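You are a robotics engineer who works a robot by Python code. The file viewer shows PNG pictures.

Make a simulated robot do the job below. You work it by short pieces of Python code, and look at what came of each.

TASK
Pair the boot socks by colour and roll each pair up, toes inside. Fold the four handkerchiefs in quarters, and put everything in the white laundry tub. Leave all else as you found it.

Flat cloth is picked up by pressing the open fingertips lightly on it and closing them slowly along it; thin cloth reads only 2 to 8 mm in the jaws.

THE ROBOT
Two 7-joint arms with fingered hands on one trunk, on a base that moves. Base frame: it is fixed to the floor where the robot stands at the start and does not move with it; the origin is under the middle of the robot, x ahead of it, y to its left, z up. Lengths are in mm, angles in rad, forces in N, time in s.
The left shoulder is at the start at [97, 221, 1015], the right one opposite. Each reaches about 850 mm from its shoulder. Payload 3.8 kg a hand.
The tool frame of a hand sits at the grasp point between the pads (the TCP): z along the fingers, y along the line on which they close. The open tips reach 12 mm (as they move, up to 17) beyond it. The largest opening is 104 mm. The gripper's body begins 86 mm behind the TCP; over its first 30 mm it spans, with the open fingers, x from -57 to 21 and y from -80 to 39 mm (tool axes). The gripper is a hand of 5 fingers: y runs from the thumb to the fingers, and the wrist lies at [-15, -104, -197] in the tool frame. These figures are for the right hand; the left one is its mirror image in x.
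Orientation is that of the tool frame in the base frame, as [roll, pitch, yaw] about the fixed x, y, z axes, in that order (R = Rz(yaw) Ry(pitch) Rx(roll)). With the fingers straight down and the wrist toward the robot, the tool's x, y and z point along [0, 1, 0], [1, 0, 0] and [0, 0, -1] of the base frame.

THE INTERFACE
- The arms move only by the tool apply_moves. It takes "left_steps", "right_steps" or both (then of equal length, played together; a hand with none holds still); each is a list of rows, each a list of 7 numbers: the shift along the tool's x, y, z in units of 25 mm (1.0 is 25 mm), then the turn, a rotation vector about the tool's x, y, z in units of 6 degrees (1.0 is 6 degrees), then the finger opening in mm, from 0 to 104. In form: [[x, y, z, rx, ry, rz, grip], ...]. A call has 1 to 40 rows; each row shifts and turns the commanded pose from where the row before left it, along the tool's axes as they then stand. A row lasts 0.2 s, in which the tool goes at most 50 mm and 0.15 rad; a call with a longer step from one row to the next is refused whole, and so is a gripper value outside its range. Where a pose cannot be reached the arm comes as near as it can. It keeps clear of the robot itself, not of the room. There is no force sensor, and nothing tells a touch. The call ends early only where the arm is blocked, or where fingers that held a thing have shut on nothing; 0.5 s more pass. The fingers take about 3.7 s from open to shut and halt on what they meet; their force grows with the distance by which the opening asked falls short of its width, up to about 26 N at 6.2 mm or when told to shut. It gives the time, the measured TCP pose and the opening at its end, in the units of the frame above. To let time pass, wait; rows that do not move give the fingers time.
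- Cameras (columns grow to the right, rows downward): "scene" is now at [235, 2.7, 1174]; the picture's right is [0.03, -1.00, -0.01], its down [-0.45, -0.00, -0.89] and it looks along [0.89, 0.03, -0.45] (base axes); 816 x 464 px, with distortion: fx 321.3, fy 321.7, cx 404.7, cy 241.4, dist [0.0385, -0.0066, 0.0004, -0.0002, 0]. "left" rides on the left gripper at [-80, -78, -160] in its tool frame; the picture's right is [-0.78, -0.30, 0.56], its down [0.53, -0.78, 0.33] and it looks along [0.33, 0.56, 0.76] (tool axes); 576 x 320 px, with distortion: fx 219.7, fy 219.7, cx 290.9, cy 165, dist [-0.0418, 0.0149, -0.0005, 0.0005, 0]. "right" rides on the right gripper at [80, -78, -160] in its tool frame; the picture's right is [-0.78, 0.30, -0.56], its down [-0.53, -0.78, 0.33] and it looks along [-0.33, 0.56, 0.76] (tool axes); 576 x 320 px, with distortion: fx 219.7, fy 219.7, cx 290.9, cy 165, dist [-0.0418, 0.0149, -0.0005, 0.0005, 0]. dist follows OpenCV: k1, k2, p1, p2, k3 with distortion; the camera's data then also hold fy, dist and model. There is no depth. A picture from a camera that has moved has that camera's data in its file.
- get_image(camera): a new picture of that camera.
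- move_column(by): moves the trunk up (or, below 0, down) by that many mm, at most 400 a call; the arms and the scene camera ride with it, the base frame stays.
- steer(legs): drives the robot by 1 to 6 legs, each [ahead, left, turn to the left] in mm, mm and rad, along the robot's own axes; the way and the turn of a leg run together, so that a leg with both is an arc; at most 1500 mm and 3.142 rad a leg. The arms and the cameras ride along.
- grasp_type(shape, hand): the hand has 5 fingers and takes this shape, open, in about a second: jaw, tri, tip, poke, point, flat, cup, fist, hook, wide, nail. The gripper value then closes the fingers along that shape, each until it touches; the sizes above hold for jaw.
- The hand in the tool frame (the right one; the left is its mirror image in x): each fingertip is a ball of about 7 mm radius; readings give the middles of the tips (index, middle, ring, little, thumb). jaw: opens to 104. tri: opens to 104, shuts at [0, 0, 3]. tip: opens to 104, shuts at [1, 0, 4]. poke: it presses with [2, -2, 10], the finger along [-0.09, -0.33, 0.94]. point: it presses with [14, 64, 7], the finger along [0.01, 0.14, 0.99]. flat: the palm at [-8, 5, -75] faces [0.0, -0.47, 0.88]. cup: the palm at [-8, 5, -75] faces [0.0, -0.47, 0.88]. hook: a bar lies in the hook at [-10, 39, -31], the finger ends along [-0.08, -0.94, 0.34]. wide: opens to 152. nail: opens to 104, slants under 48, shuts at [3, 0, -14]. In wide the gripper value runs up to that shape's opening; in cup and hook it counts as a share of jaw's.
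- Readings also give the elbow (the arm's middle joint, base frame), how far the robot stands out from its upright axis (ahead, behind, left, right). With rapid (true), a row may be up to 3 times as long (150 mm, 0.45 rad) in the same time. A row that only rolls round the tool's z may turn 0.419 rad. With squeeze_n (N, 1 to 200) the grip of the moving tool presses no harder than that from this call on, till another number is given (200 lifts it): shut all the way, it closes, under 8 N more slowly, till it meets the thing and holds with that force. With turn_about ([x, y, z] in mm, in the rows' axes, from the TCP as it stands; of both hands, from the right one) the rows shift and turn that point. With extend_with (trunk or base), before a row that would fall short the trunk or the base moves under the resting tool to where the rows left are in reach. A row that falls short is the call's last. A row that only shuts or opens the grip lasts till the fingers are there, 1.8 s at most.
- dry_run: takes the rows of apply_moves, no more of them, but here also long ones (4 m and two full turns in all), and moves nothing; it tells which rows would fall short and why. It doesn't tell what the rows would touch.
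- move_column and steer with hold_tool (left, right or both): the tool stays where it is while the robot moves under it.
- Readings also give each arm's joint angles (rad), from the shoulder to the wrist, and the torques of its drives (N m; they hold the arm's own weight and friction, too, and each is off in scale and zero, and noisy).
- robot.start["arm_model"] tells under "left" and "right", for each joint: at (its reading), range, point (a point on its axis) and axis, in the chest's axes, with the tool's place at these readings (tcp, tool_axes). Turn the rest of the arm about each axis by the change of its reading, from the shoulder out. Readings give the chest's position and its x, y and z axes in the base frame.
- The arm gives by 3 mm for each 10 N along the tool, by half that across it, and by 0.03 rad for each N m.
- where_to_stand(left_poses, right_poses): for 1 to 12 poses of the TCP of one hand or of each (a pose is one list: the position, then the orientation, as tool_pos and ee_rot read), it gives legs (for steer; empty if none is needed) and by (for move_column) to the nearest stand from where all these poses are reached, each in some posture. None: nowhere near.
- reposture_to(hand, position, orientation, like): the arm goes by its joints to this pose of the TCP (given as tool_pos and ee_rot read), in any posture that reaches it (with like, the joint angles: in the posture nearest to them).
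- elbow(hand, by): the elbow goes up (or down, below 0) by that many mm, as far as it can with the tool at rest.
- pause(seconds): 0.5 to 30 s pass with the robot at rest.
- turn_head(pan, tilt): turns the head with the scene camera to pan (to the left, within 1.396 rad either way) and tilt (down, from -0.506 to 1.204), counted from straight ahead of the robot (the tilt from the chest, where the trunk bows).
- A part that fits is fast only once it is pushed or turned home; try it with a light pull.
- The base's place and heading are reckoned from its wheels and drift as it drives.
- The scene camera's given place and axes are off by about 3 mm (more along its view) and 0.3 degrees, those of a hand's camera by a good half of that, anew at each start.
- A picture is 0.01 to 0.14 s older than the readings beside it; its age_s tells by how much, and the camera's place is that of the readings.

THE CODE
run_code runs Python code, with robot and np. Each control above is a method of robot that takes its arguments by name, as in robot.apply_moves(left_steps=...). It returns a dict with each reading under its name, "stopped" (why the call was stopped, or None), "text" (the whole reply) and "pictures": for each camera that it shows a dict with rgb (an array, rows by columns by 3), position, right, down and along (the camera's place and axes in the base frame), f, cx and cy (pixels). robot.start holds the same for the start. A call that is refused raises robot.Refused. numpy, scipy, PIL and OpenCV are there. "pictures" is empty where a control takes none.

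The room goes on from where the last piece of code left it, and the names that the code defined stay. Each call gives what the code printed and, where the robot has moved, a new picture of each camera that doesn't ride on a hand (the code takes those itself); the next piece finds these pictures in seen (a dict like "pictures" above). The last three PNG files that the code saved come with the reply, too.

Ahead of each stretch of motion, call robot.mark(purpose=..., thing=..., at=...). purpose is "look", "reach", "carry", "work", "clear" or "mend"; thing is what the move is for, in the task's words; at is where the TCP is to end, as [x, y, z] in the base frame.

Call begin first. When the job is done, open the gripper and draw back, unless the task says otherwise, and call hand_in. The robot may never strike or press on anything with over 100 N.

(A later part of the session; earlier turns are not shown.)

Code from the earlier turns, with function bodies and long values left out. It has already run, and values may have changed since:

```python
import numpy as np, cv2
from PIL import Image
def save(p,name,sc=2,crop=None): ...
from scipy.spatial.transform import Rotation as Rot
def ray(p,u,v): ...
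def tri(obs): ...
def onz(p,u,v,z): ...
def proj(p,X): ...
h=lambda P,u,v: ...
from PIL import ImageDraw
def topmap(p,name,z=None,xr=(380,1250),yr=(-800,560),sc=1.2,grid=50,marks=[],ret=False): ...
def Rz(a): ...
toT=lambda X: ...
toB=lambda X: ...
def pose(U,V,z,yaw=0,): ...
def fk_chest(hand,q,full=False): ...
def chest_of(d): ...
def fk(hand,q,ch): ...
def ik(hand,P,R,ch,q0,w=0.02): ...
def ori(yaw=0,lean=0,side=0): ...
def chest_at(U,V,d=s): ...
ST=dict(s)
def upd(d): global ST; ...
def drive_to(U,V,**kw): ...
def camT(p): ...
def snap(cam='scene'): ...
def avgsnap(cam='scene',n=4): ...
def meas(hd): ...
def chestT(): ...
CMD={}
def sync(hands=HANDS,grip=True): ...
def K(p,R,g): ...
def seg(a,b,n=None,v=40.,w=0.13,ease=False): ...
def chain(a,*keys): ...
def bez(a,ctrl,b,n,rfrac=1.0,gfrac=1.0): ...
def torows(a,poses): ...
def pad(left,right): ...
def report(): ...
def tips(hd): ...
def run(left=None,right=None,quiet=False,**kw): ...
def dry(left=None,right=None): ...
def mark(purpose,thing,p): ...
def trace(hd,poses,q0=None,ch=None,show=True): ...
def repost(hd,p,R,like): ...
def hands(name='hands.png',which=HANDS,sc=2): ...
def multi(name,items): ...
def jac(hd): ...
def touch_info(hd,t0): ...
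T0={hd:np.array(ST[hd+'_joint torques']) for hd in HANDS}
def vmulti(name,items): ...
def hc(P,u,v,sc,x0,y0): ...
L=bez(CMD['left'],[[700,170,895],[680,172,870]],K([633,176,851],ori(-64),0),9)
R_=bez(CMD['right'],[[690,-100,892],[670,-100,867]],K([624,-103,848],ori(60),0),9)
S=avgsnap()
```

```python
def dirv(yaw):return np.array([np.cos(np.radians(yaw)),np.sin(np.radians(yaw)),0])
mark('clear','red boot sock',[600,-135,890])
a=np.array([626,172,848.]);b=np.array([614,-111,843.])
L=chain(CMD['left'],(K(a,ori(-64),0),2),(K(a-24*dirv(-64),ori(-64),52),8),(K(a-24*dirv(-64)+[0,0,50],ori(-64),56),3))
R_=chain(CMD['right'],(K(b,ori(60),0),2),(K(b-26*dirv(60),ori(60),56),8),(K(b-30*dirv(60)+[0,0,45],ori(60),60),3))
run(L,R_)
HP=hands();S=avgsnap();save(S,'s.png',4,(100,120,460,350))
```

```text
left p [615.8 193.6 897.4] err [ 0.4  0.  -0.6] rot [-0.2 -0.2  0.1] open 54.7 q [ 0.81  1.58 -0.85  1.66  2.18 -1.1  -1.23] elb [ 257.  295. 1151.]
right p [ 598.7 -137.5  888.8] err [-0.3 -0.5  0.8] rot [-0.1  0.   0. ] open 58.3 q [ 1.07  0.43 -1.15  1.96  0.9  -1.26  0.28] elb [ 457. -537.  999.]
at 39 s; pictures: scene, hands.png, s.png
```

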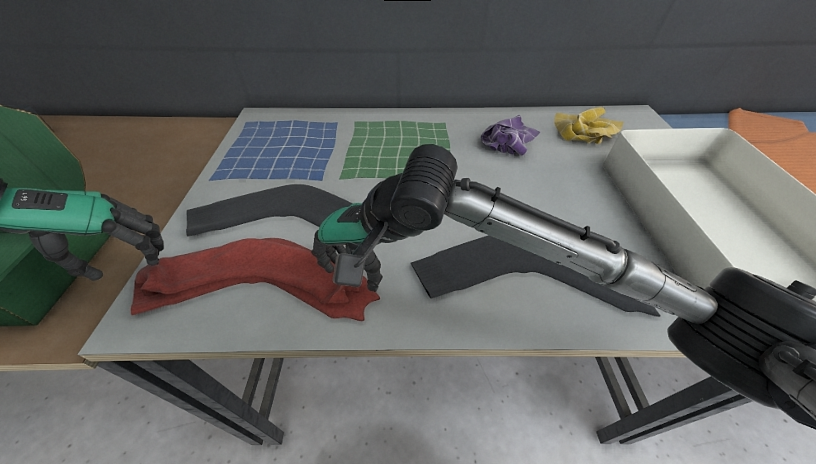

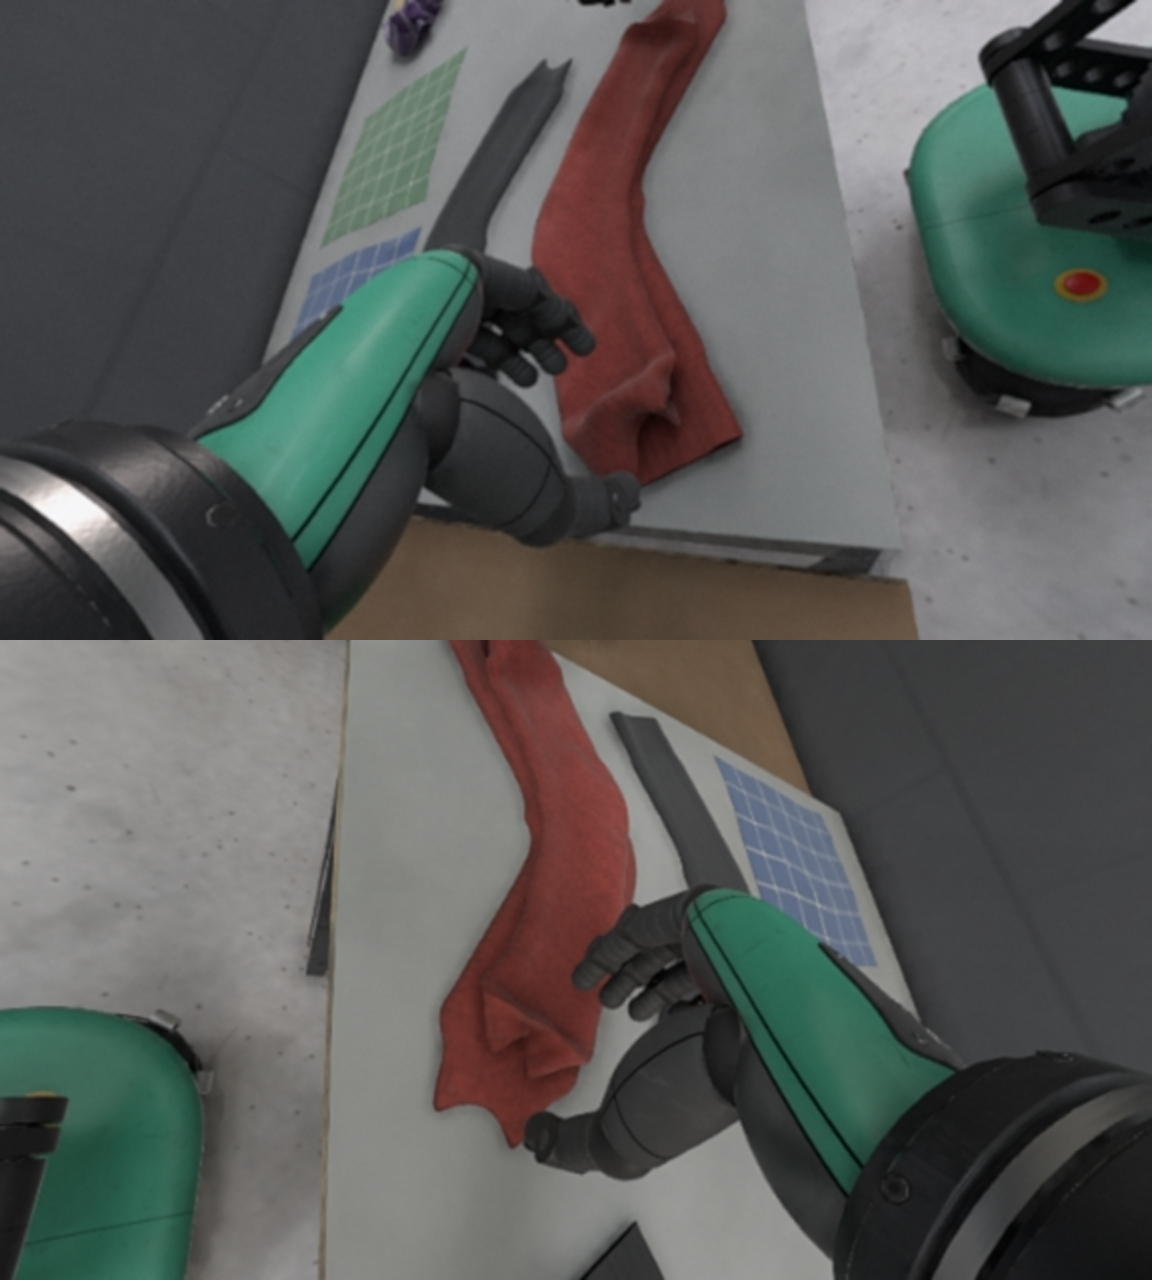

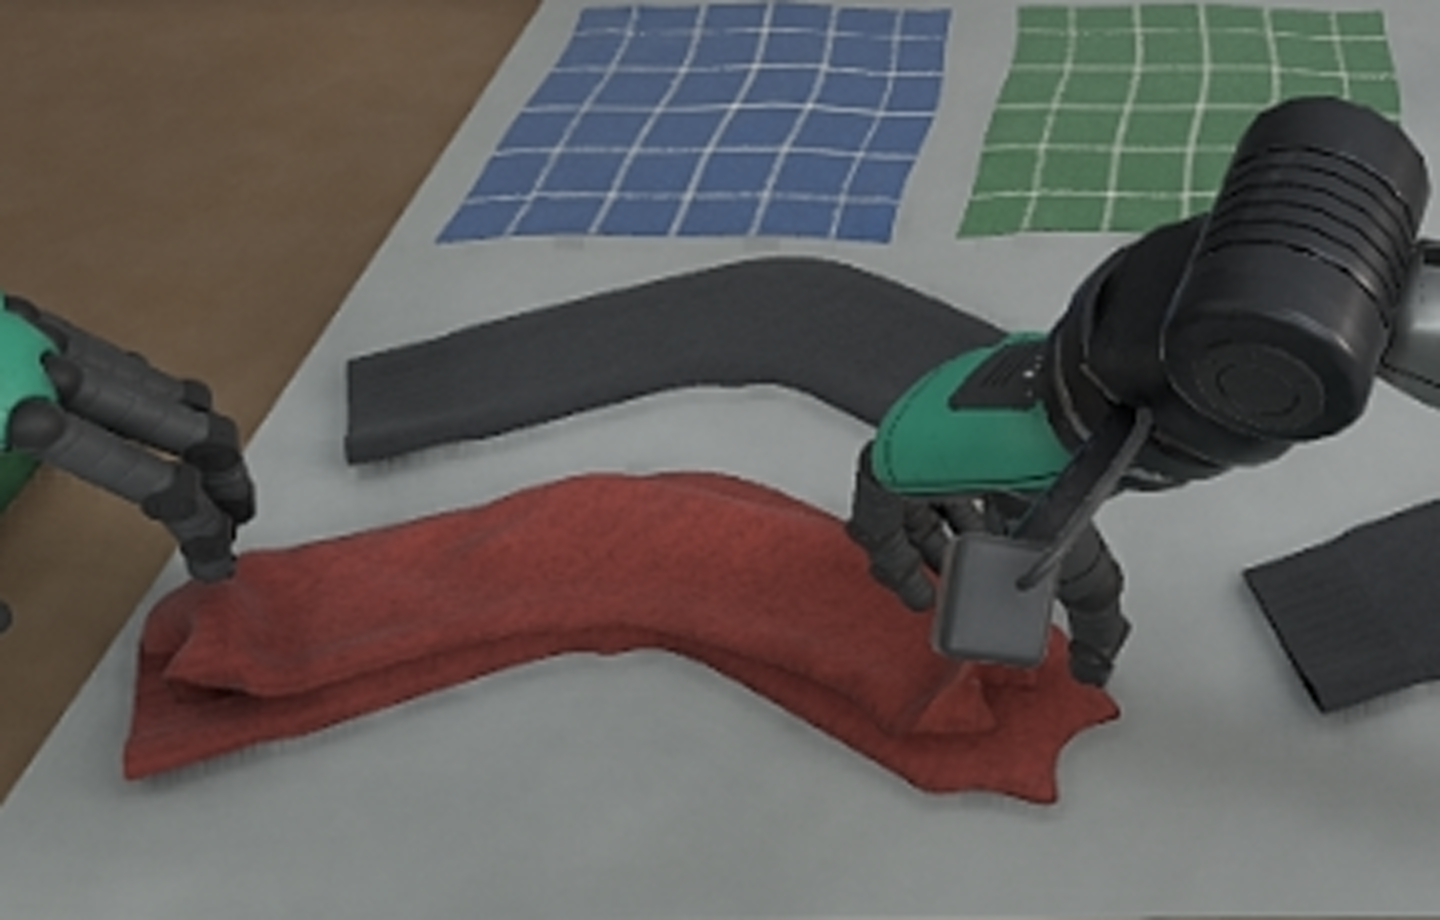

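```python
def planemap(p,name,O,e1,e2,r1,r2,sc=3,grid=20,marks=[]):
    a=np.arange(r1[0],r1[1],1/sc);b=np.arange(r2[1],r2[0],-1/sc);A,B=np.meshgrid(a,b)
    uv=proj(p,np.asarray(O)+A.reshape(-1,1)*e1+B.reshape(-1,1)*e2).astype(np.float32)
    im=cv2.remap(p['rgb'],uv[:,0].reshape(A.shape),uv[:,1].reshape(A.shape),cv2.INTER_CUBIC)
    I=Image.fromarray(im);d=ImageDraw.Draw(I,'RGBA')
    for x in range(int(np.ceil(r1[0]/grid)*grid),int(r1[1]),grid):
        u=(x-r1[0])*sc;d.line([(u,0),(u,I.height)],fill=(255,255,0,50));d.text((u+2,2),str(x),fill=(255,255,0,255))
    for y in range(int(np.ceil(r2[0]/grid)*grid),int(r2[1]),grid):
        v=(r2[1]-y)*sc;d.line([(0,v),(I.width,v)],fill=(255,255,0,50));d.text((2,v),str(y),fill=(255,255,0,255))
    for m in marks:
        u=((m-O)@e1-r1[0])*sc;v=(r2[1]-(m-O)@e2)*sc;d.ellipse([u-3,v-3,u+3,v+3],fill=(0,255,255,255))
    I.save(name)
p_,R_=meas('left')
planemap(S,'a.png',p_,R_[:,1],-R_[:,2],(-140,100),(-30,200),marks=tips('left'))
kw=dict(z=835,xr=(520,760),yr=(-210,250),sc=2.2)
vmulti('m.png',[(S,kw),(HP['left'],kw),(HP['right'],kw)])
for (U,V,yw) in[(590,-130,-120),(650,-40,-120),(680,30,-95),(650,120,-68),(620,190,-68)]:
    print(U,V,yw)
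    trace('left',[K([U,V,850],ori(yw,ln),40) for ln in(0,-30,-60,-30,0,35)])
```

```text
590 -130 -120
[ 590. -130.  850.] e 0 0 q [ 1.13  0.79 -1.16  1.76  1.79 -1.4  -1.25] margin 0.6 elbow [ 426.  189. 1040.]
[ 590. -130.  850.] e 0 0 q [ 1.28  0.64 -1.34  1.92  1.34 -1.57 -0.87] margin 0.44 elbow [ 461.  154. 1057.]
[ 590. -130.  850.] e 0 0 q [ 1.38  0.39 -1.6   1.88  1.02 -1.86 -0.61] margin 0.15 elbow [ 497.   85. 1064.]
[ 590. -130.  850.] e 0 0 q [ 1.27  0.64 -1.33  1.92  1.33 -1.58 -0.87] margin 0.43 elbow [ 461.  154. 1055.]
[ 590. -130.  850.] e 0 0 q [ 1.08  0.77 -1.1   1.76  1.75 -1.43 -1.24] margin 0.57 elbow [ 423.  186. 1031.]
[ 590. -130.  850.] e 0 0 q [ 0.86  0.69 -0.89  1.39  2.21 -1.58 -1.63] margin 0.43 elbow [404. 169. 986.]
650 -40 -120
[650. -40. 850.] e 0 0 q [ 1.17  0.82 -1.11  1.48  1.86 -1.55 -1.52] margin 0.46 elbow [ 425.  198. 1054.]
[650. -40. 850.] e 0 0 q [ 1.27  0.79 -1.26  1.76  1.38 -1.57 -1.17] margin 0.44 elbow [ 438.  190. 1066.]
[650. -40. 850.] e 0 0 q [ 1.34  0.63 -1.49  1.85  0.94 -1.78 -0.89] margin 0.23 elbow [ 468.  149. 1064.]
[650. -40. 850.] e 0 0 q [ 1.25  0.79 -1.24  1.76  1.37 -1.58 -1.17] margin 0.42 elbow [ 437.  189. 1063.]
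[650. -40. 850.] e 0 0 q [ 1.12  0.8  -1.03  1.48  1.81 -1.59 -1.51] margin 0.42 elbow [ 423.  194. 1043.]
[650. -40. 850.] e 0 0 q [ 1.03  0.61 -0.87  0.91  2.18 -1.88 -1.82] margin 0.13 elbow [ 439.  150. 1010.]
680 30 -95
[680.  30. 850.] e 0 0 q [ 1.1   0.98 -1.03  1.45  1.88 -1.38 -1.34] margin 0.63 elbow [ 390.  231. 1062.]
[680.  30. 850.] e 0 0 q [ 1.26  0.87 -1.21  1.61  1.39 -1.53 -0.97] margin 0.48 elbow [ 423.  208. 1073.]
[680.  30. 850.] e 0 0 q [ 1.36  0.65 -1.44  1.58  1.03 -1.79 -0.75] margin 0.22 elbow [ 467.  155. 1073.]
[680.  30. 850.] e 0 0 q [ 1.26  0.87 -1.21  1.61  1.39 -1.53 -0.97] margin 0.48 elbow [ 423.  208. 1073.]
[680.  30. 850.] e 0 0 q [ 1.07  0.97 -0.98  1.45  1.85 -1.4  -1.33] margin 0.61 elbow [ 389.  229. 1056.]
[680.  30. 850.] e 0 0 q [ 0.88  0.83 -0.74  1.03  2.3  -1.6  -1.73] margin 0.41 elbow [ 389.  205. 1013.]
650 120 -68
[650. 120. 850.] e 0 0 q [ 0.87  1.34 -0.9   1.65  1.96 -1.08 -1.1 ] margin 0.86 elbow [ 305.  281. 1099.]
[650. 120. 850.] e 0 0 q [ 1.12  1.11 -1.06  1.68  1.4  -1.47 -0.68] margin 0.53 elbow [ 366.  252. 1081.]
[650. 120. 850.] e 0 0 q [ 1.28  0.82 -1.3   1.51  1.08 -1.85 -0.54] margin 0.15 elbow [ 434.  196. 1069.]
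[650. 120. 850.] e 0 0 q [ 1.15  1.12 -1.11  1.68  1.41 -1.46 -0.68] margin 0.55 elbow [ 367.  253. 1085.]
[650. 120. 850.] e 0 0 q [ 0.94  1.35 -1.    1.65  1.98 -1.06 -1.11] margin 0.86 elbow [ 306.  282. 1104.]
[650. 120. 850.] e 0 0 q [ 0.55  1.32 -0.78  1.39  2.8  -1.11 -1.85] margin 0.07 elbow [ 287.  281. 1078.]
620 190 -68
[620. 190. 850.] e 0 0 q [ 0.78  1.48 -0.88  1.58  2.14 -1.1  -1.33] margin 0.72 elbow [ 275.  292. 1126.]
[620. 190. 850.] e 0 0 q [ 1.    1.29 -0.97  1.7   1.47 -1.43 -0.84] margin 0.58 elbow [ 321.  276. 1098.]
[620. 190. 850.] e 0 0 q [ 1.15  1.02 -1.18  1.62  1.05 -1.82 -0.65] margin 0.18 elbow [ 387.  236. 1071.]
[620. 190. 850.] e 0 0 q [ 1.05  1.3  -1.03  1.7   1.49 -1.41 -0.83] margin 0.6 elbow [ 321.  277. 1103.]
[620. 190. 850.] e 0 0 q [ 0.92  1.49 -1.03  1.58  2.16 -1.09 -1.34] margin 0.71 elbow [ 276.  292. 1130.]
[620. 190. 850.] e 0 0 q [ 0.42  1.37 -0.67  1.23  2.84 -1.3  -1.93] margin 0.02 elbow [ 274.  285. 1087.]
at 39 s; pictures: a.png, m.png
```

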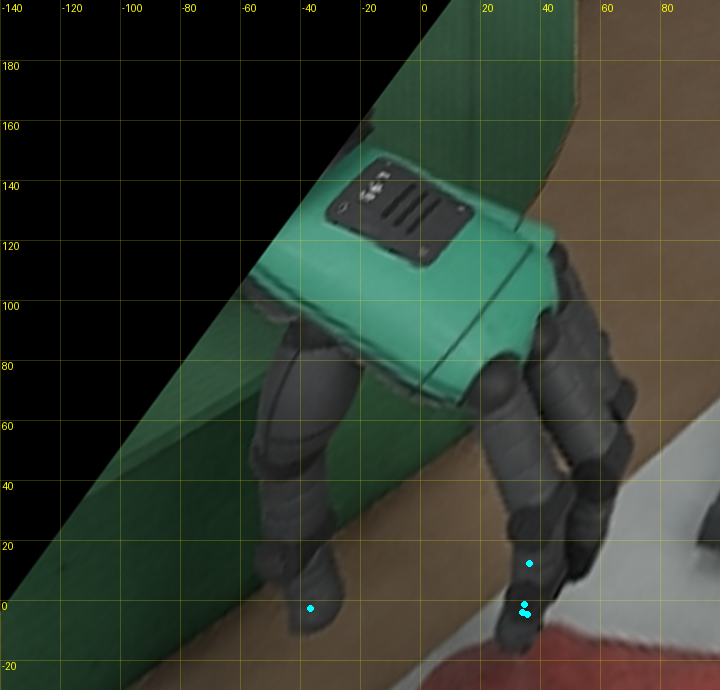

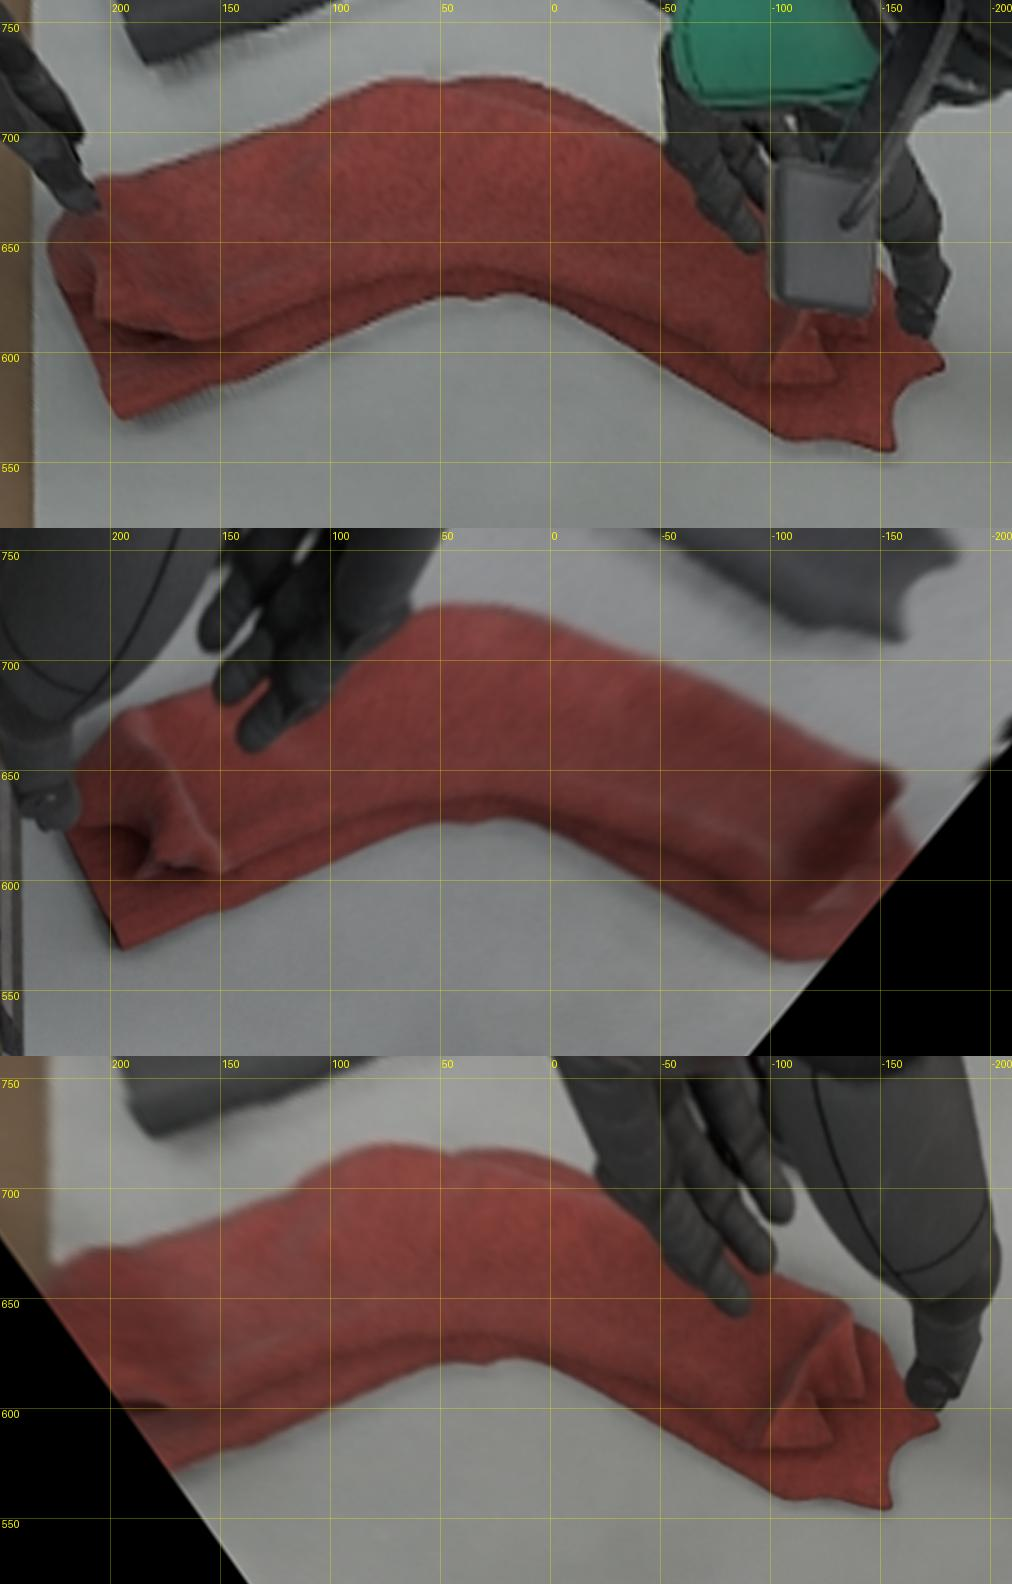

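```python
Z=np.array([0,0,1.])
def rp(O,psi,s,z,lam,g,x=0):
    """left-hand rolling pose: fingers trailing. O origin, psi rolling direction"""
    R=ori(psi-180,lam);return K(np.array([O[0],O[1],0])+s*dirv(psi)+z*Z+x*dirv(psi-90),R,g)
O=(579,-154);psi=60
mark('reach','red pair of boot socks',rp(O,psi,34,838,0,70)[0])
Rr_=bez(CMD['right'],[[600,-200,980]],K([640,-500,990],ori(60),50),14)
k1=rp(O,psi,34,858,-3,70)
L=bez(CMD['left'],[[620,100,950],[600,-110,950]],k1,14)
L+=seg(k1,rp(O,psi,34,846,-3,70),2)
run(L,Rr_)
T0['left']=np.array(ST['left_joint torques'])
for z in (842,839,836):
    run([rp(O,psi,34,z,-3,70)],None,quiet=True);touch_info('left',T0['left'])
    if meas('left')[0][2]-z>1.2:break
print(tips('left').round())
HP=hands()
```

```text
left p [ 596.8 -124.9  845.6] err [ 0.8 -0.4 -0.4] rot [-0.1  0.2 -0.2] open 68.4 q [ 1.06  0.74 -1.07  1.75  1.69 -1.48 -1.23] elb [ 424.  181. 1025.]
right p [ 639.5 -501.1  990.6] err [-0.5 -1.1  0.6] rot [-0.1  0.  -0.1] open 50.4 q [ 0.93  1.34 -0.61  1.91  1.82 -1.27 -0.58] elb [ 304. -719. 1111.]
left cmd z 842.0 err [ 0.7 -0.6  1.4] F [-0.8  1.1  3.2] tipz [3.5 2.4 2.7] open 68.4
[[ 570. -158.  838.]
 [ 585. -168.  839.]
 [ 601. -176.  840.]
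 [ 611. -183.  853.]
 [ 618.  -88.  843.]]
at 43 s; pictures: scene, hands.png
```

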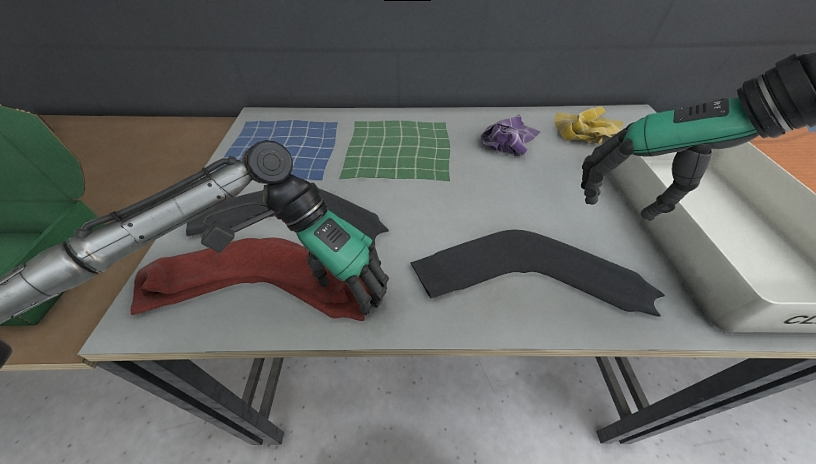

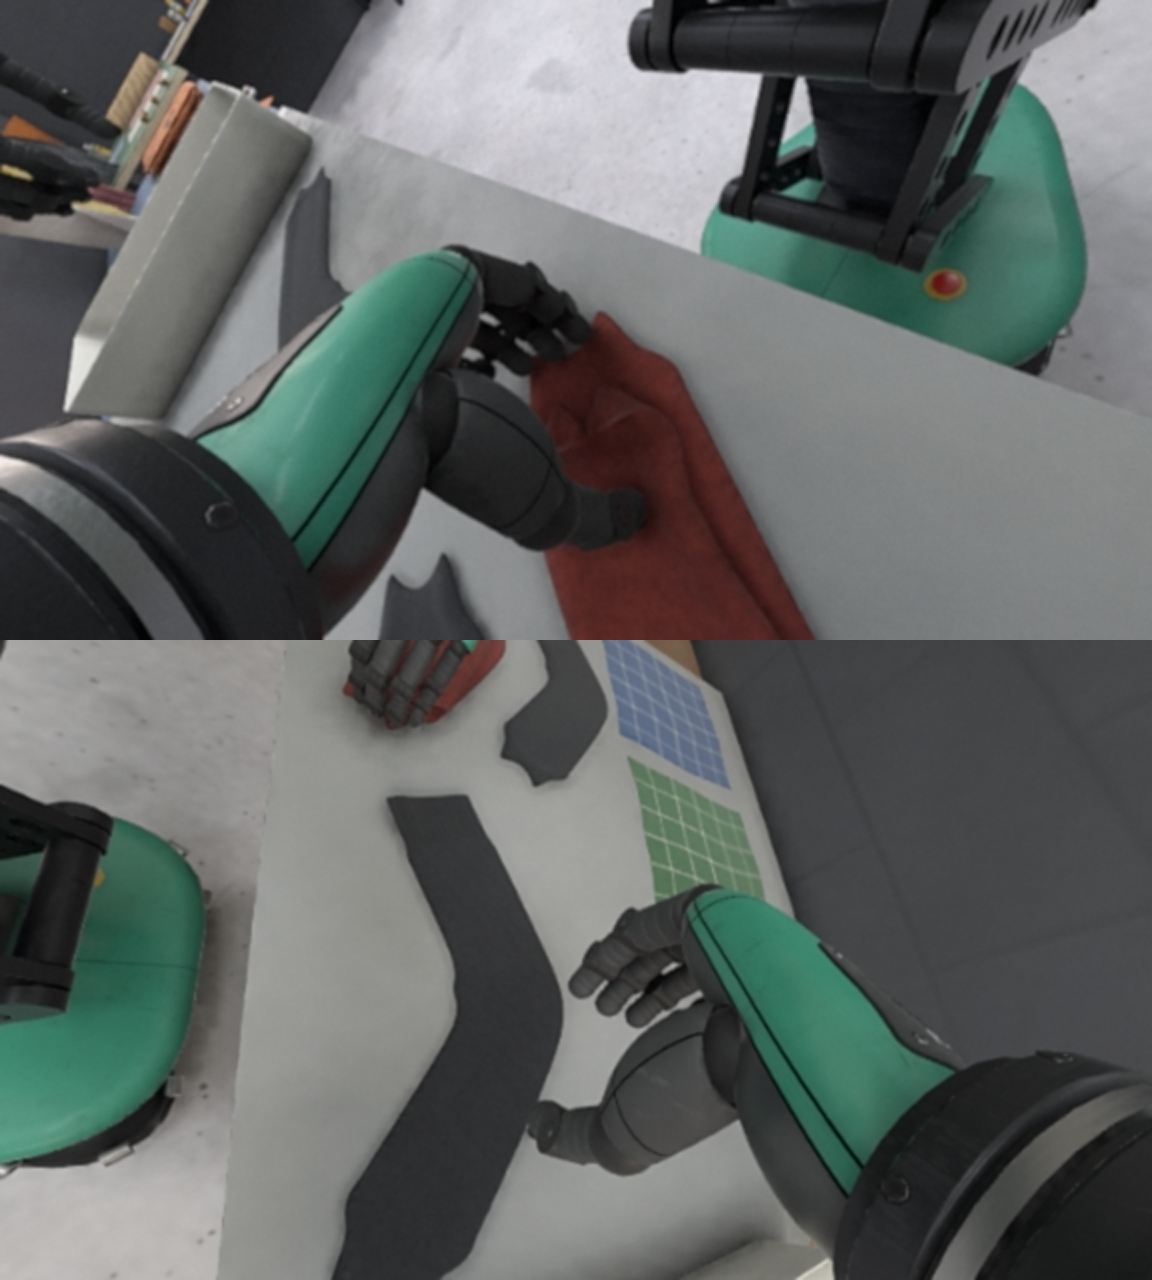

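```python
mark('work','red pair of boot socks',rp(O,psi,55,841,-8,0)[0])
k=rp(O,psi,55,841.5,-8,14)
L=seg(CMD['left'],k,10)+seg(k,rp(O,psi,55,841.5,-8,0),2)+[rp(O,psi,55,841.5,-8,0)]
run(L,None,squeeze_n=8)
print(ST['left_fingertips'])
HP=hands()
```

```text
left p [ 606.7 -106.9  842.5] err [ 0.2 -0.5  1. ] rot [-0.1  0.2 -0. ] open 13.3 q [ 1.09  0.76 -1.08  1.75  1.62 -1.5  -1.22] elb [ 426.  184. 1031.]
right p [ 639.5 -500.9  990.5] err [-0.5 -0.9  0.5] rot [-0.1  0.  -0.1] open 50.4 q [ 0.93  1.34 -0.61  1.91  1.82 -1.27 -0.58] elb [ 304. -719. 1111.]
[[-5.4, 10.5, 3.6], [9.7, 13.3, 3.5], [28.1, 10.8, 1.6], [42.8, 11.1, -11.9], [-1.0, -7.8, 0.9]]
at 47 s; pictures: scene, hands.png
```

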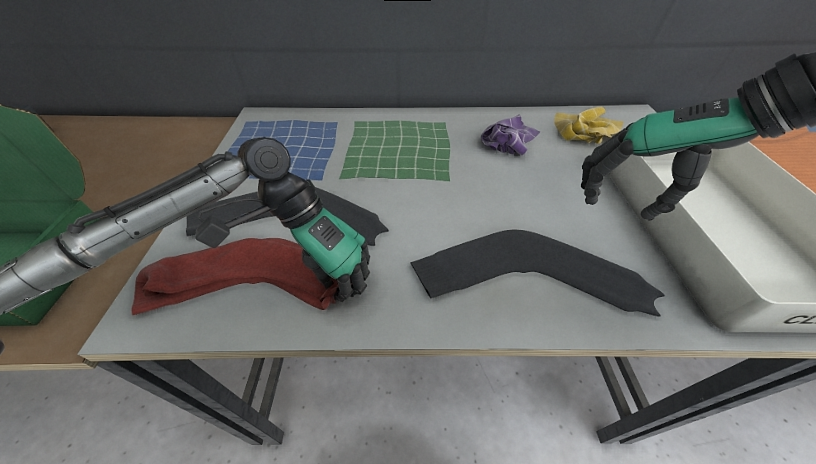

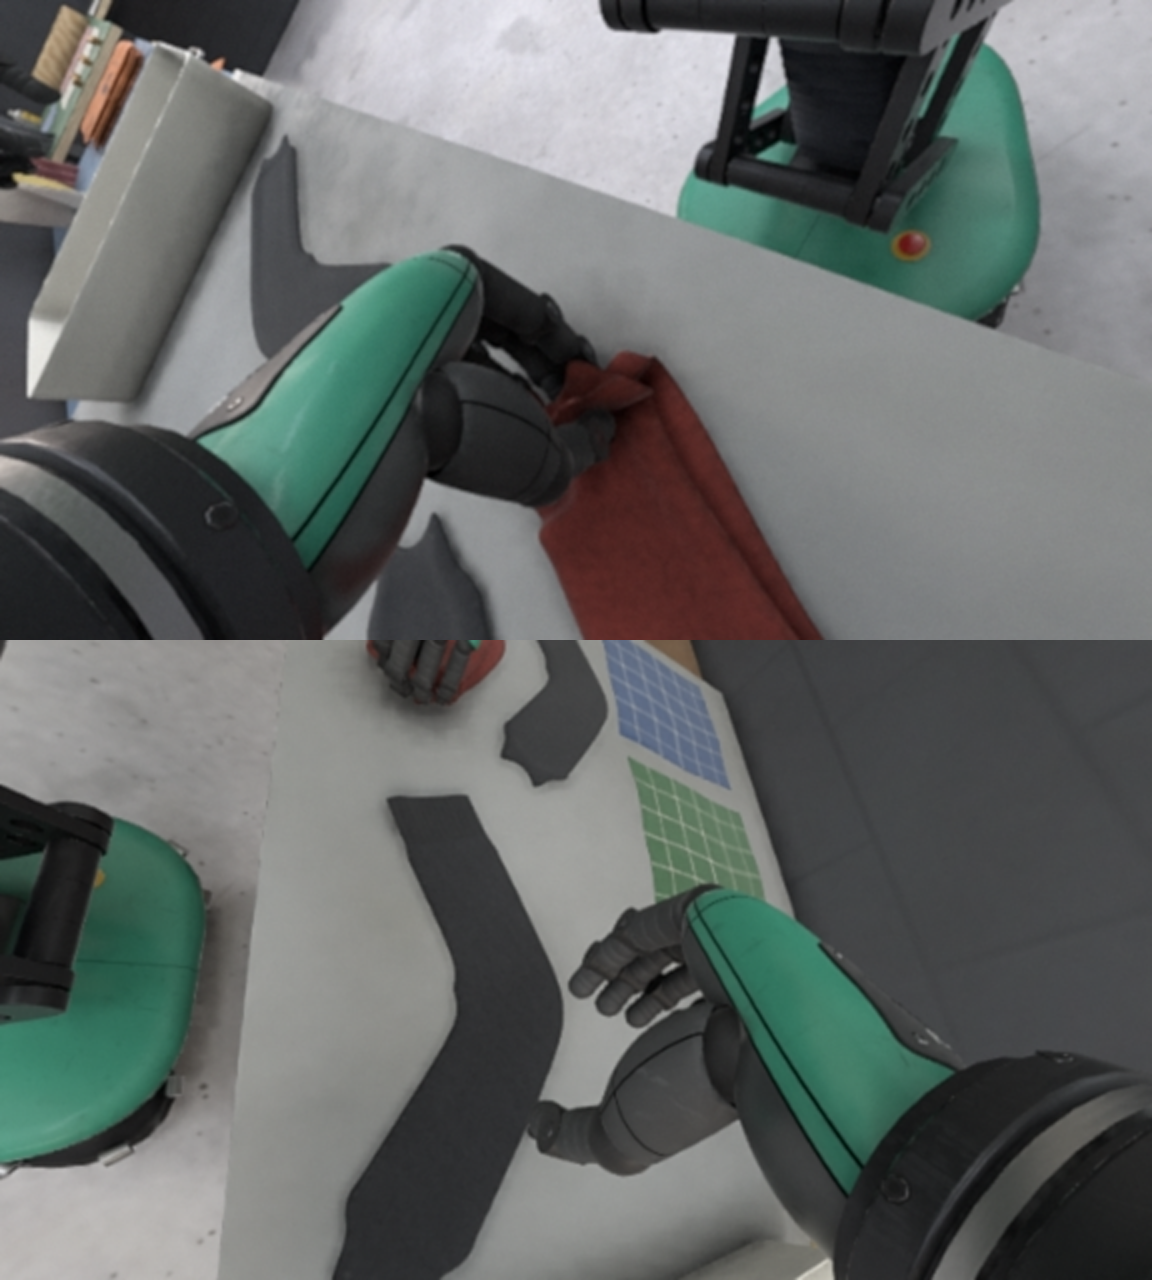

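```python
def rarc(O,psi,a,ctrl,b,n):
    P=lambda s,z:np.array([O[0],O[1],0])+s*dirv(psi)+z*Z
    return bez(a,[P(*c) for c in ctrl],b,n)
k=rp(O,psi,135,858,45,0)
mark('work','red pair of boot socks',k[0])
L=rarc(O,psi,CMD['left'],[(72,876),(120,886)],k,9)
dry(L)
run(L,None)
print(ST['left_fingertips'])
HP=hands();S=avgsnap();save(S,'s.png',5,(180,170,440,340))
```

```text
every row is in reach
left fingertips at the last pose, as now bent (base frame): [[632.0, 89.0, 863.0], [647.0, 83.0, 865.0], [665.0, 81.0, 864.0], [682.0, 84.0, 874.0], [641.0, 102.0, 851.0]]
left p [647.2 -37.5 857.7] err [ 0.7 -0.4 -0.3] rot [-0.1  0.2  0.3] open 11.2 q [ 1.04  0.54 -0.85  0.74  2.28 -1.99 -1.86] elb [ 447.  134. 1007.]
right p [ 639.8 -501.   990.4] err [-0.2 -1.   0.4] rot [-0.1 -0.1 -0.1] open 50.4 q [ 0.93  1.34 -0.61  1.91  1.82 -1.27 -0.58] elb [ 304. -719. 1111.]
[[-6.6, 10.9, 4.5], [11.1, 12.1, 3.4], [27.6, 8.5, 1.5], [42.9, 10.5, -12.3], [0.6, -7.3, 1.0]]
at 49 s; pictures: scene, hands.png, s.png
```

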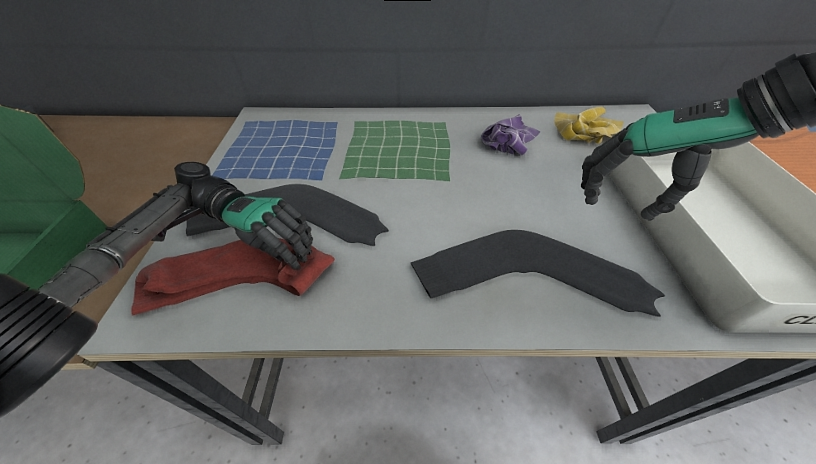

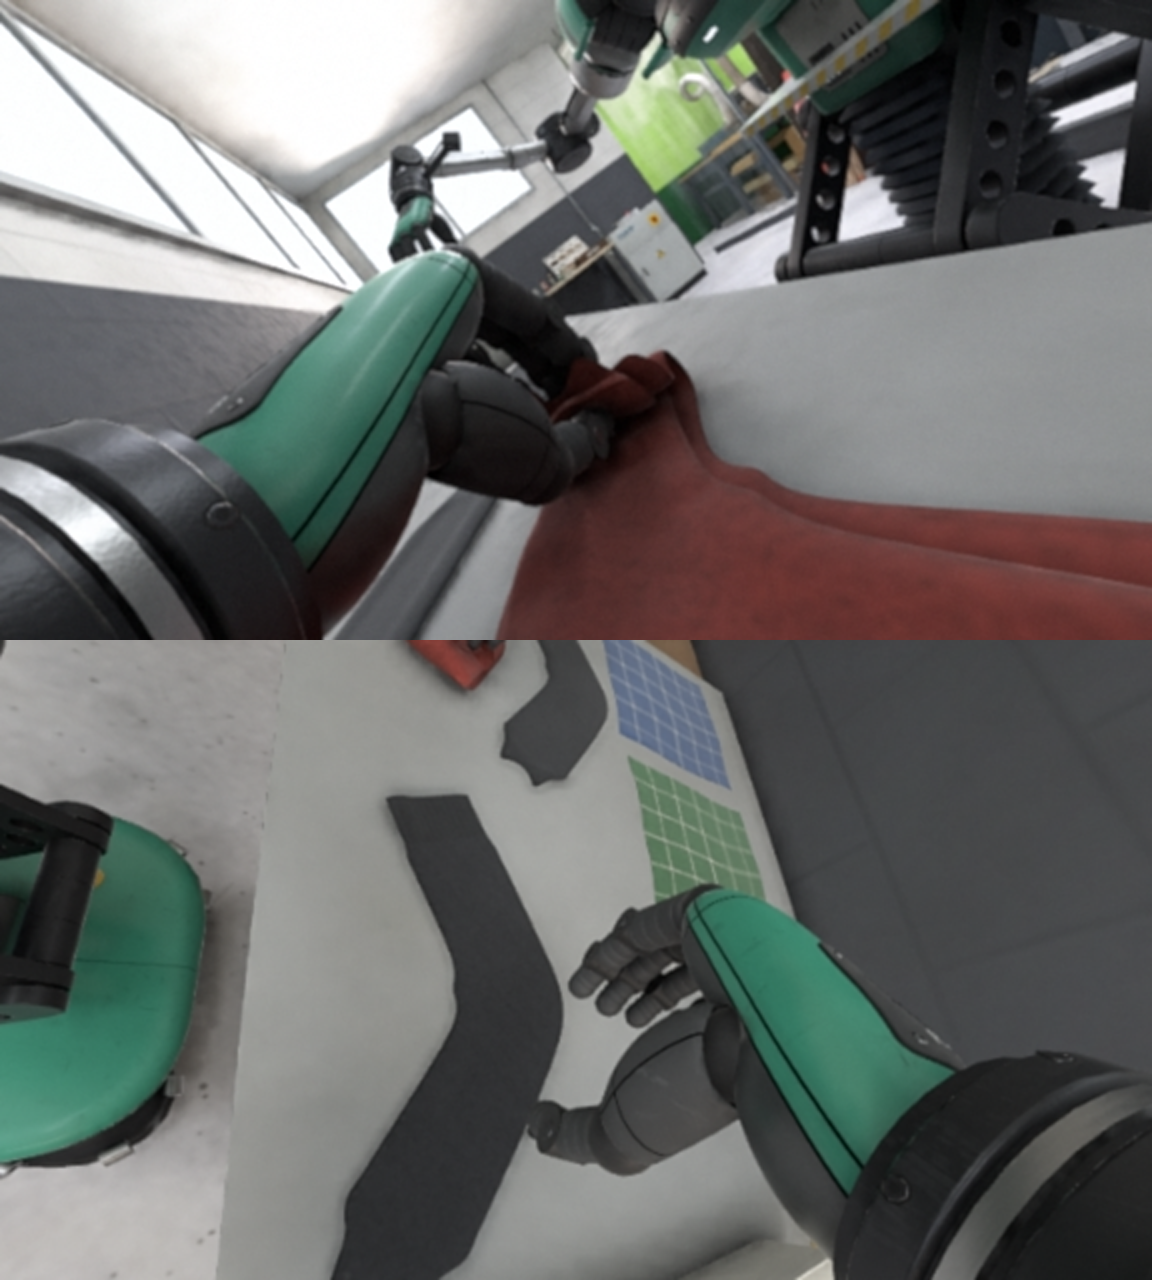

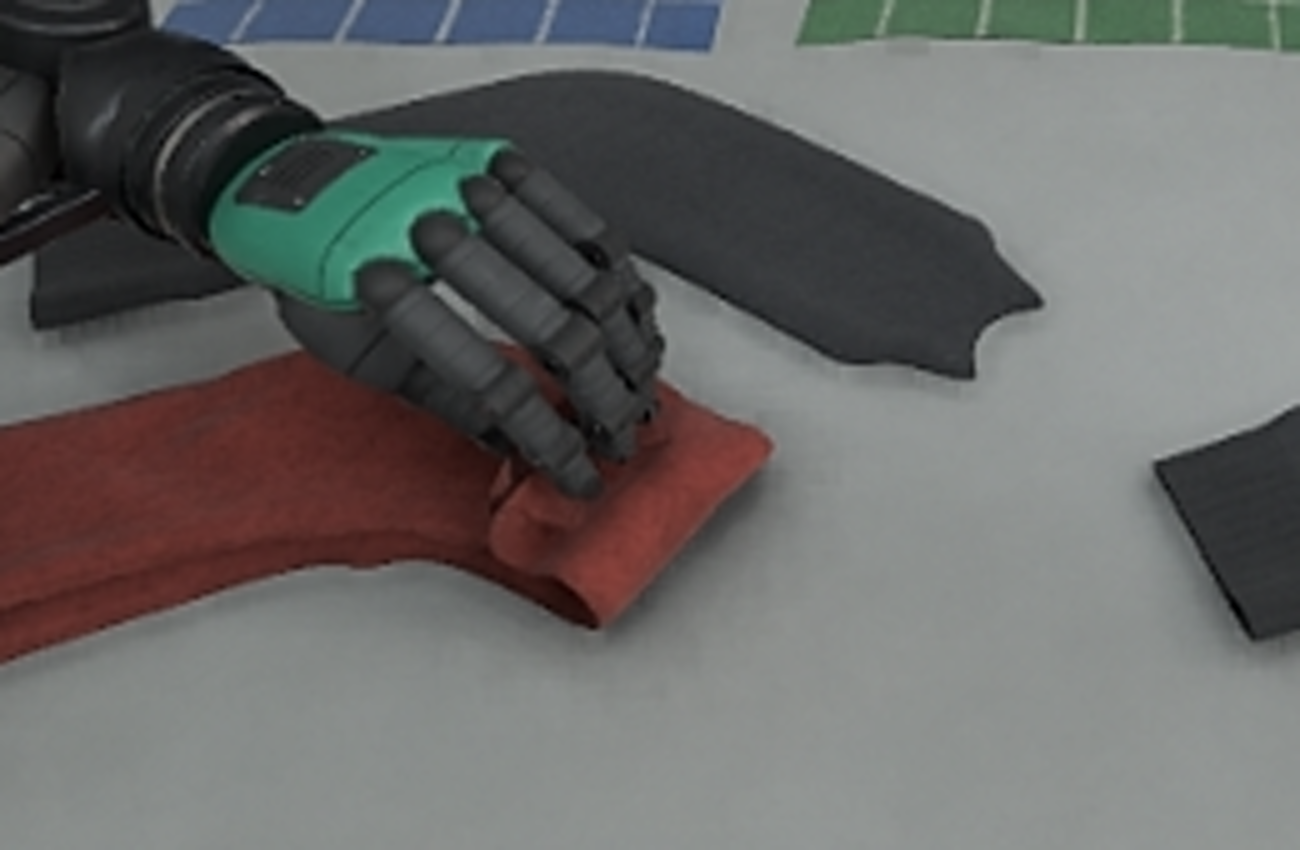

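```python
def ft(O,psi,F,T,g=None,x=0):
    F=np.array(F,float);T=np.array(T,float);lam=np.arctan2(F[1]-T[1],T[0]-F[0]);d=np.linalg.norm(F-T)
    m=(F+T)/2-3.3*np.array([-np.sin(lam),-np.cos(lam)])
    return rp(O,psi,m[0],m[1],np.degrees(lam),max(0,d-14) if g is None else g,x)
def sz(O,psi,hd='left'):
    t=tips(hd);return np.c_[(t-np.array([O[0],O[1],0]))@dirv(psi),t[:,2]].round(1)[[0,1,4]].tolist()
print(sz(O,psi))
mark('clear','red pair of boot socks',ft(O,psi,(100,885),(170,905))[0])
L=chain(CMD['left'],(ft(O,psi,(126,857),(141,847),g=0),2),(ft(O,psi,(126,854),(172,848)),6),(ft(O,psi,(116,884),(174,890)),3),(ft(O,psi,(98,885),(160,912)),2))
run(L,None)
HP=hands();S=avgsnap();save(S,'s.png',5,(180,170,440,340))
```

```text
[[124.0, 862.3], [124.1, 863.9], [139.4, 851.8]]
Traceback (most recent call last):
  File "code26", line 11, in <module>
    run(L,None)
    ~~~^^^^^^^^
  File "code9", line 61, in run
    d=upd(robot.apply_moves(**a,**kw))
          ~~~~~~~~~~~~~~~~~^^^^^^^^^^
Refused: row 12 steps farther than a row can; nothing moved
at 49 s; pictures: scene
```

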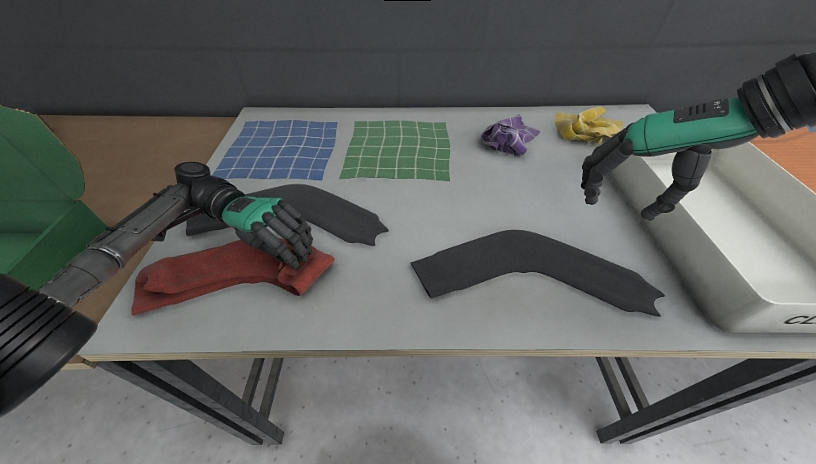

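```python
def chain(a,*keys):
    out=[]
    for k,n in keys:
        ang=Rot.from_matrix(a[1].T@k[1]).magnitude()
        n=max(n,int(np.ceil(ang/0.145)),int(np.ceil(np.linalg.norm(k[0]-a[0])/48)))
        out+=seg(a,k,n);a=k
    return out
L=chain(CMD['left'],(ft(O,psi,(126,857),(141,847),g=0),2),(ft(O,psi,(126,854),(172,848)),6),(ft(O,psi,(116,884),(174,890)),3),(ft(O,psi,(98,885),(160,912)),2))
run(L,None)
HP=hands();S=avgsnap();save(S,'s.png',5,(180,170,440,340))
```

```text
left p [644.  -43.4 900.7] err [ 1.1  0.  -0.8] rot [-0.   0.2  0.1] open 51.8 q [ 1.28  0.81 -1.12  1.77  1.53 -1.66 -1.18] elb [ 437.  195. 1073.]
right p [ 639.7 -500.9  990.5] err [-0.3 -0.9  0.5] rot [-0.1  0.  -0.1] open 50.4 q [ 0.94  1.34 -0.61  1.92  1.82 -1.27 -0.57] elb [ 304. -719. 1111.]
at 52 s; pictures: scene, hands.png, s.png
```

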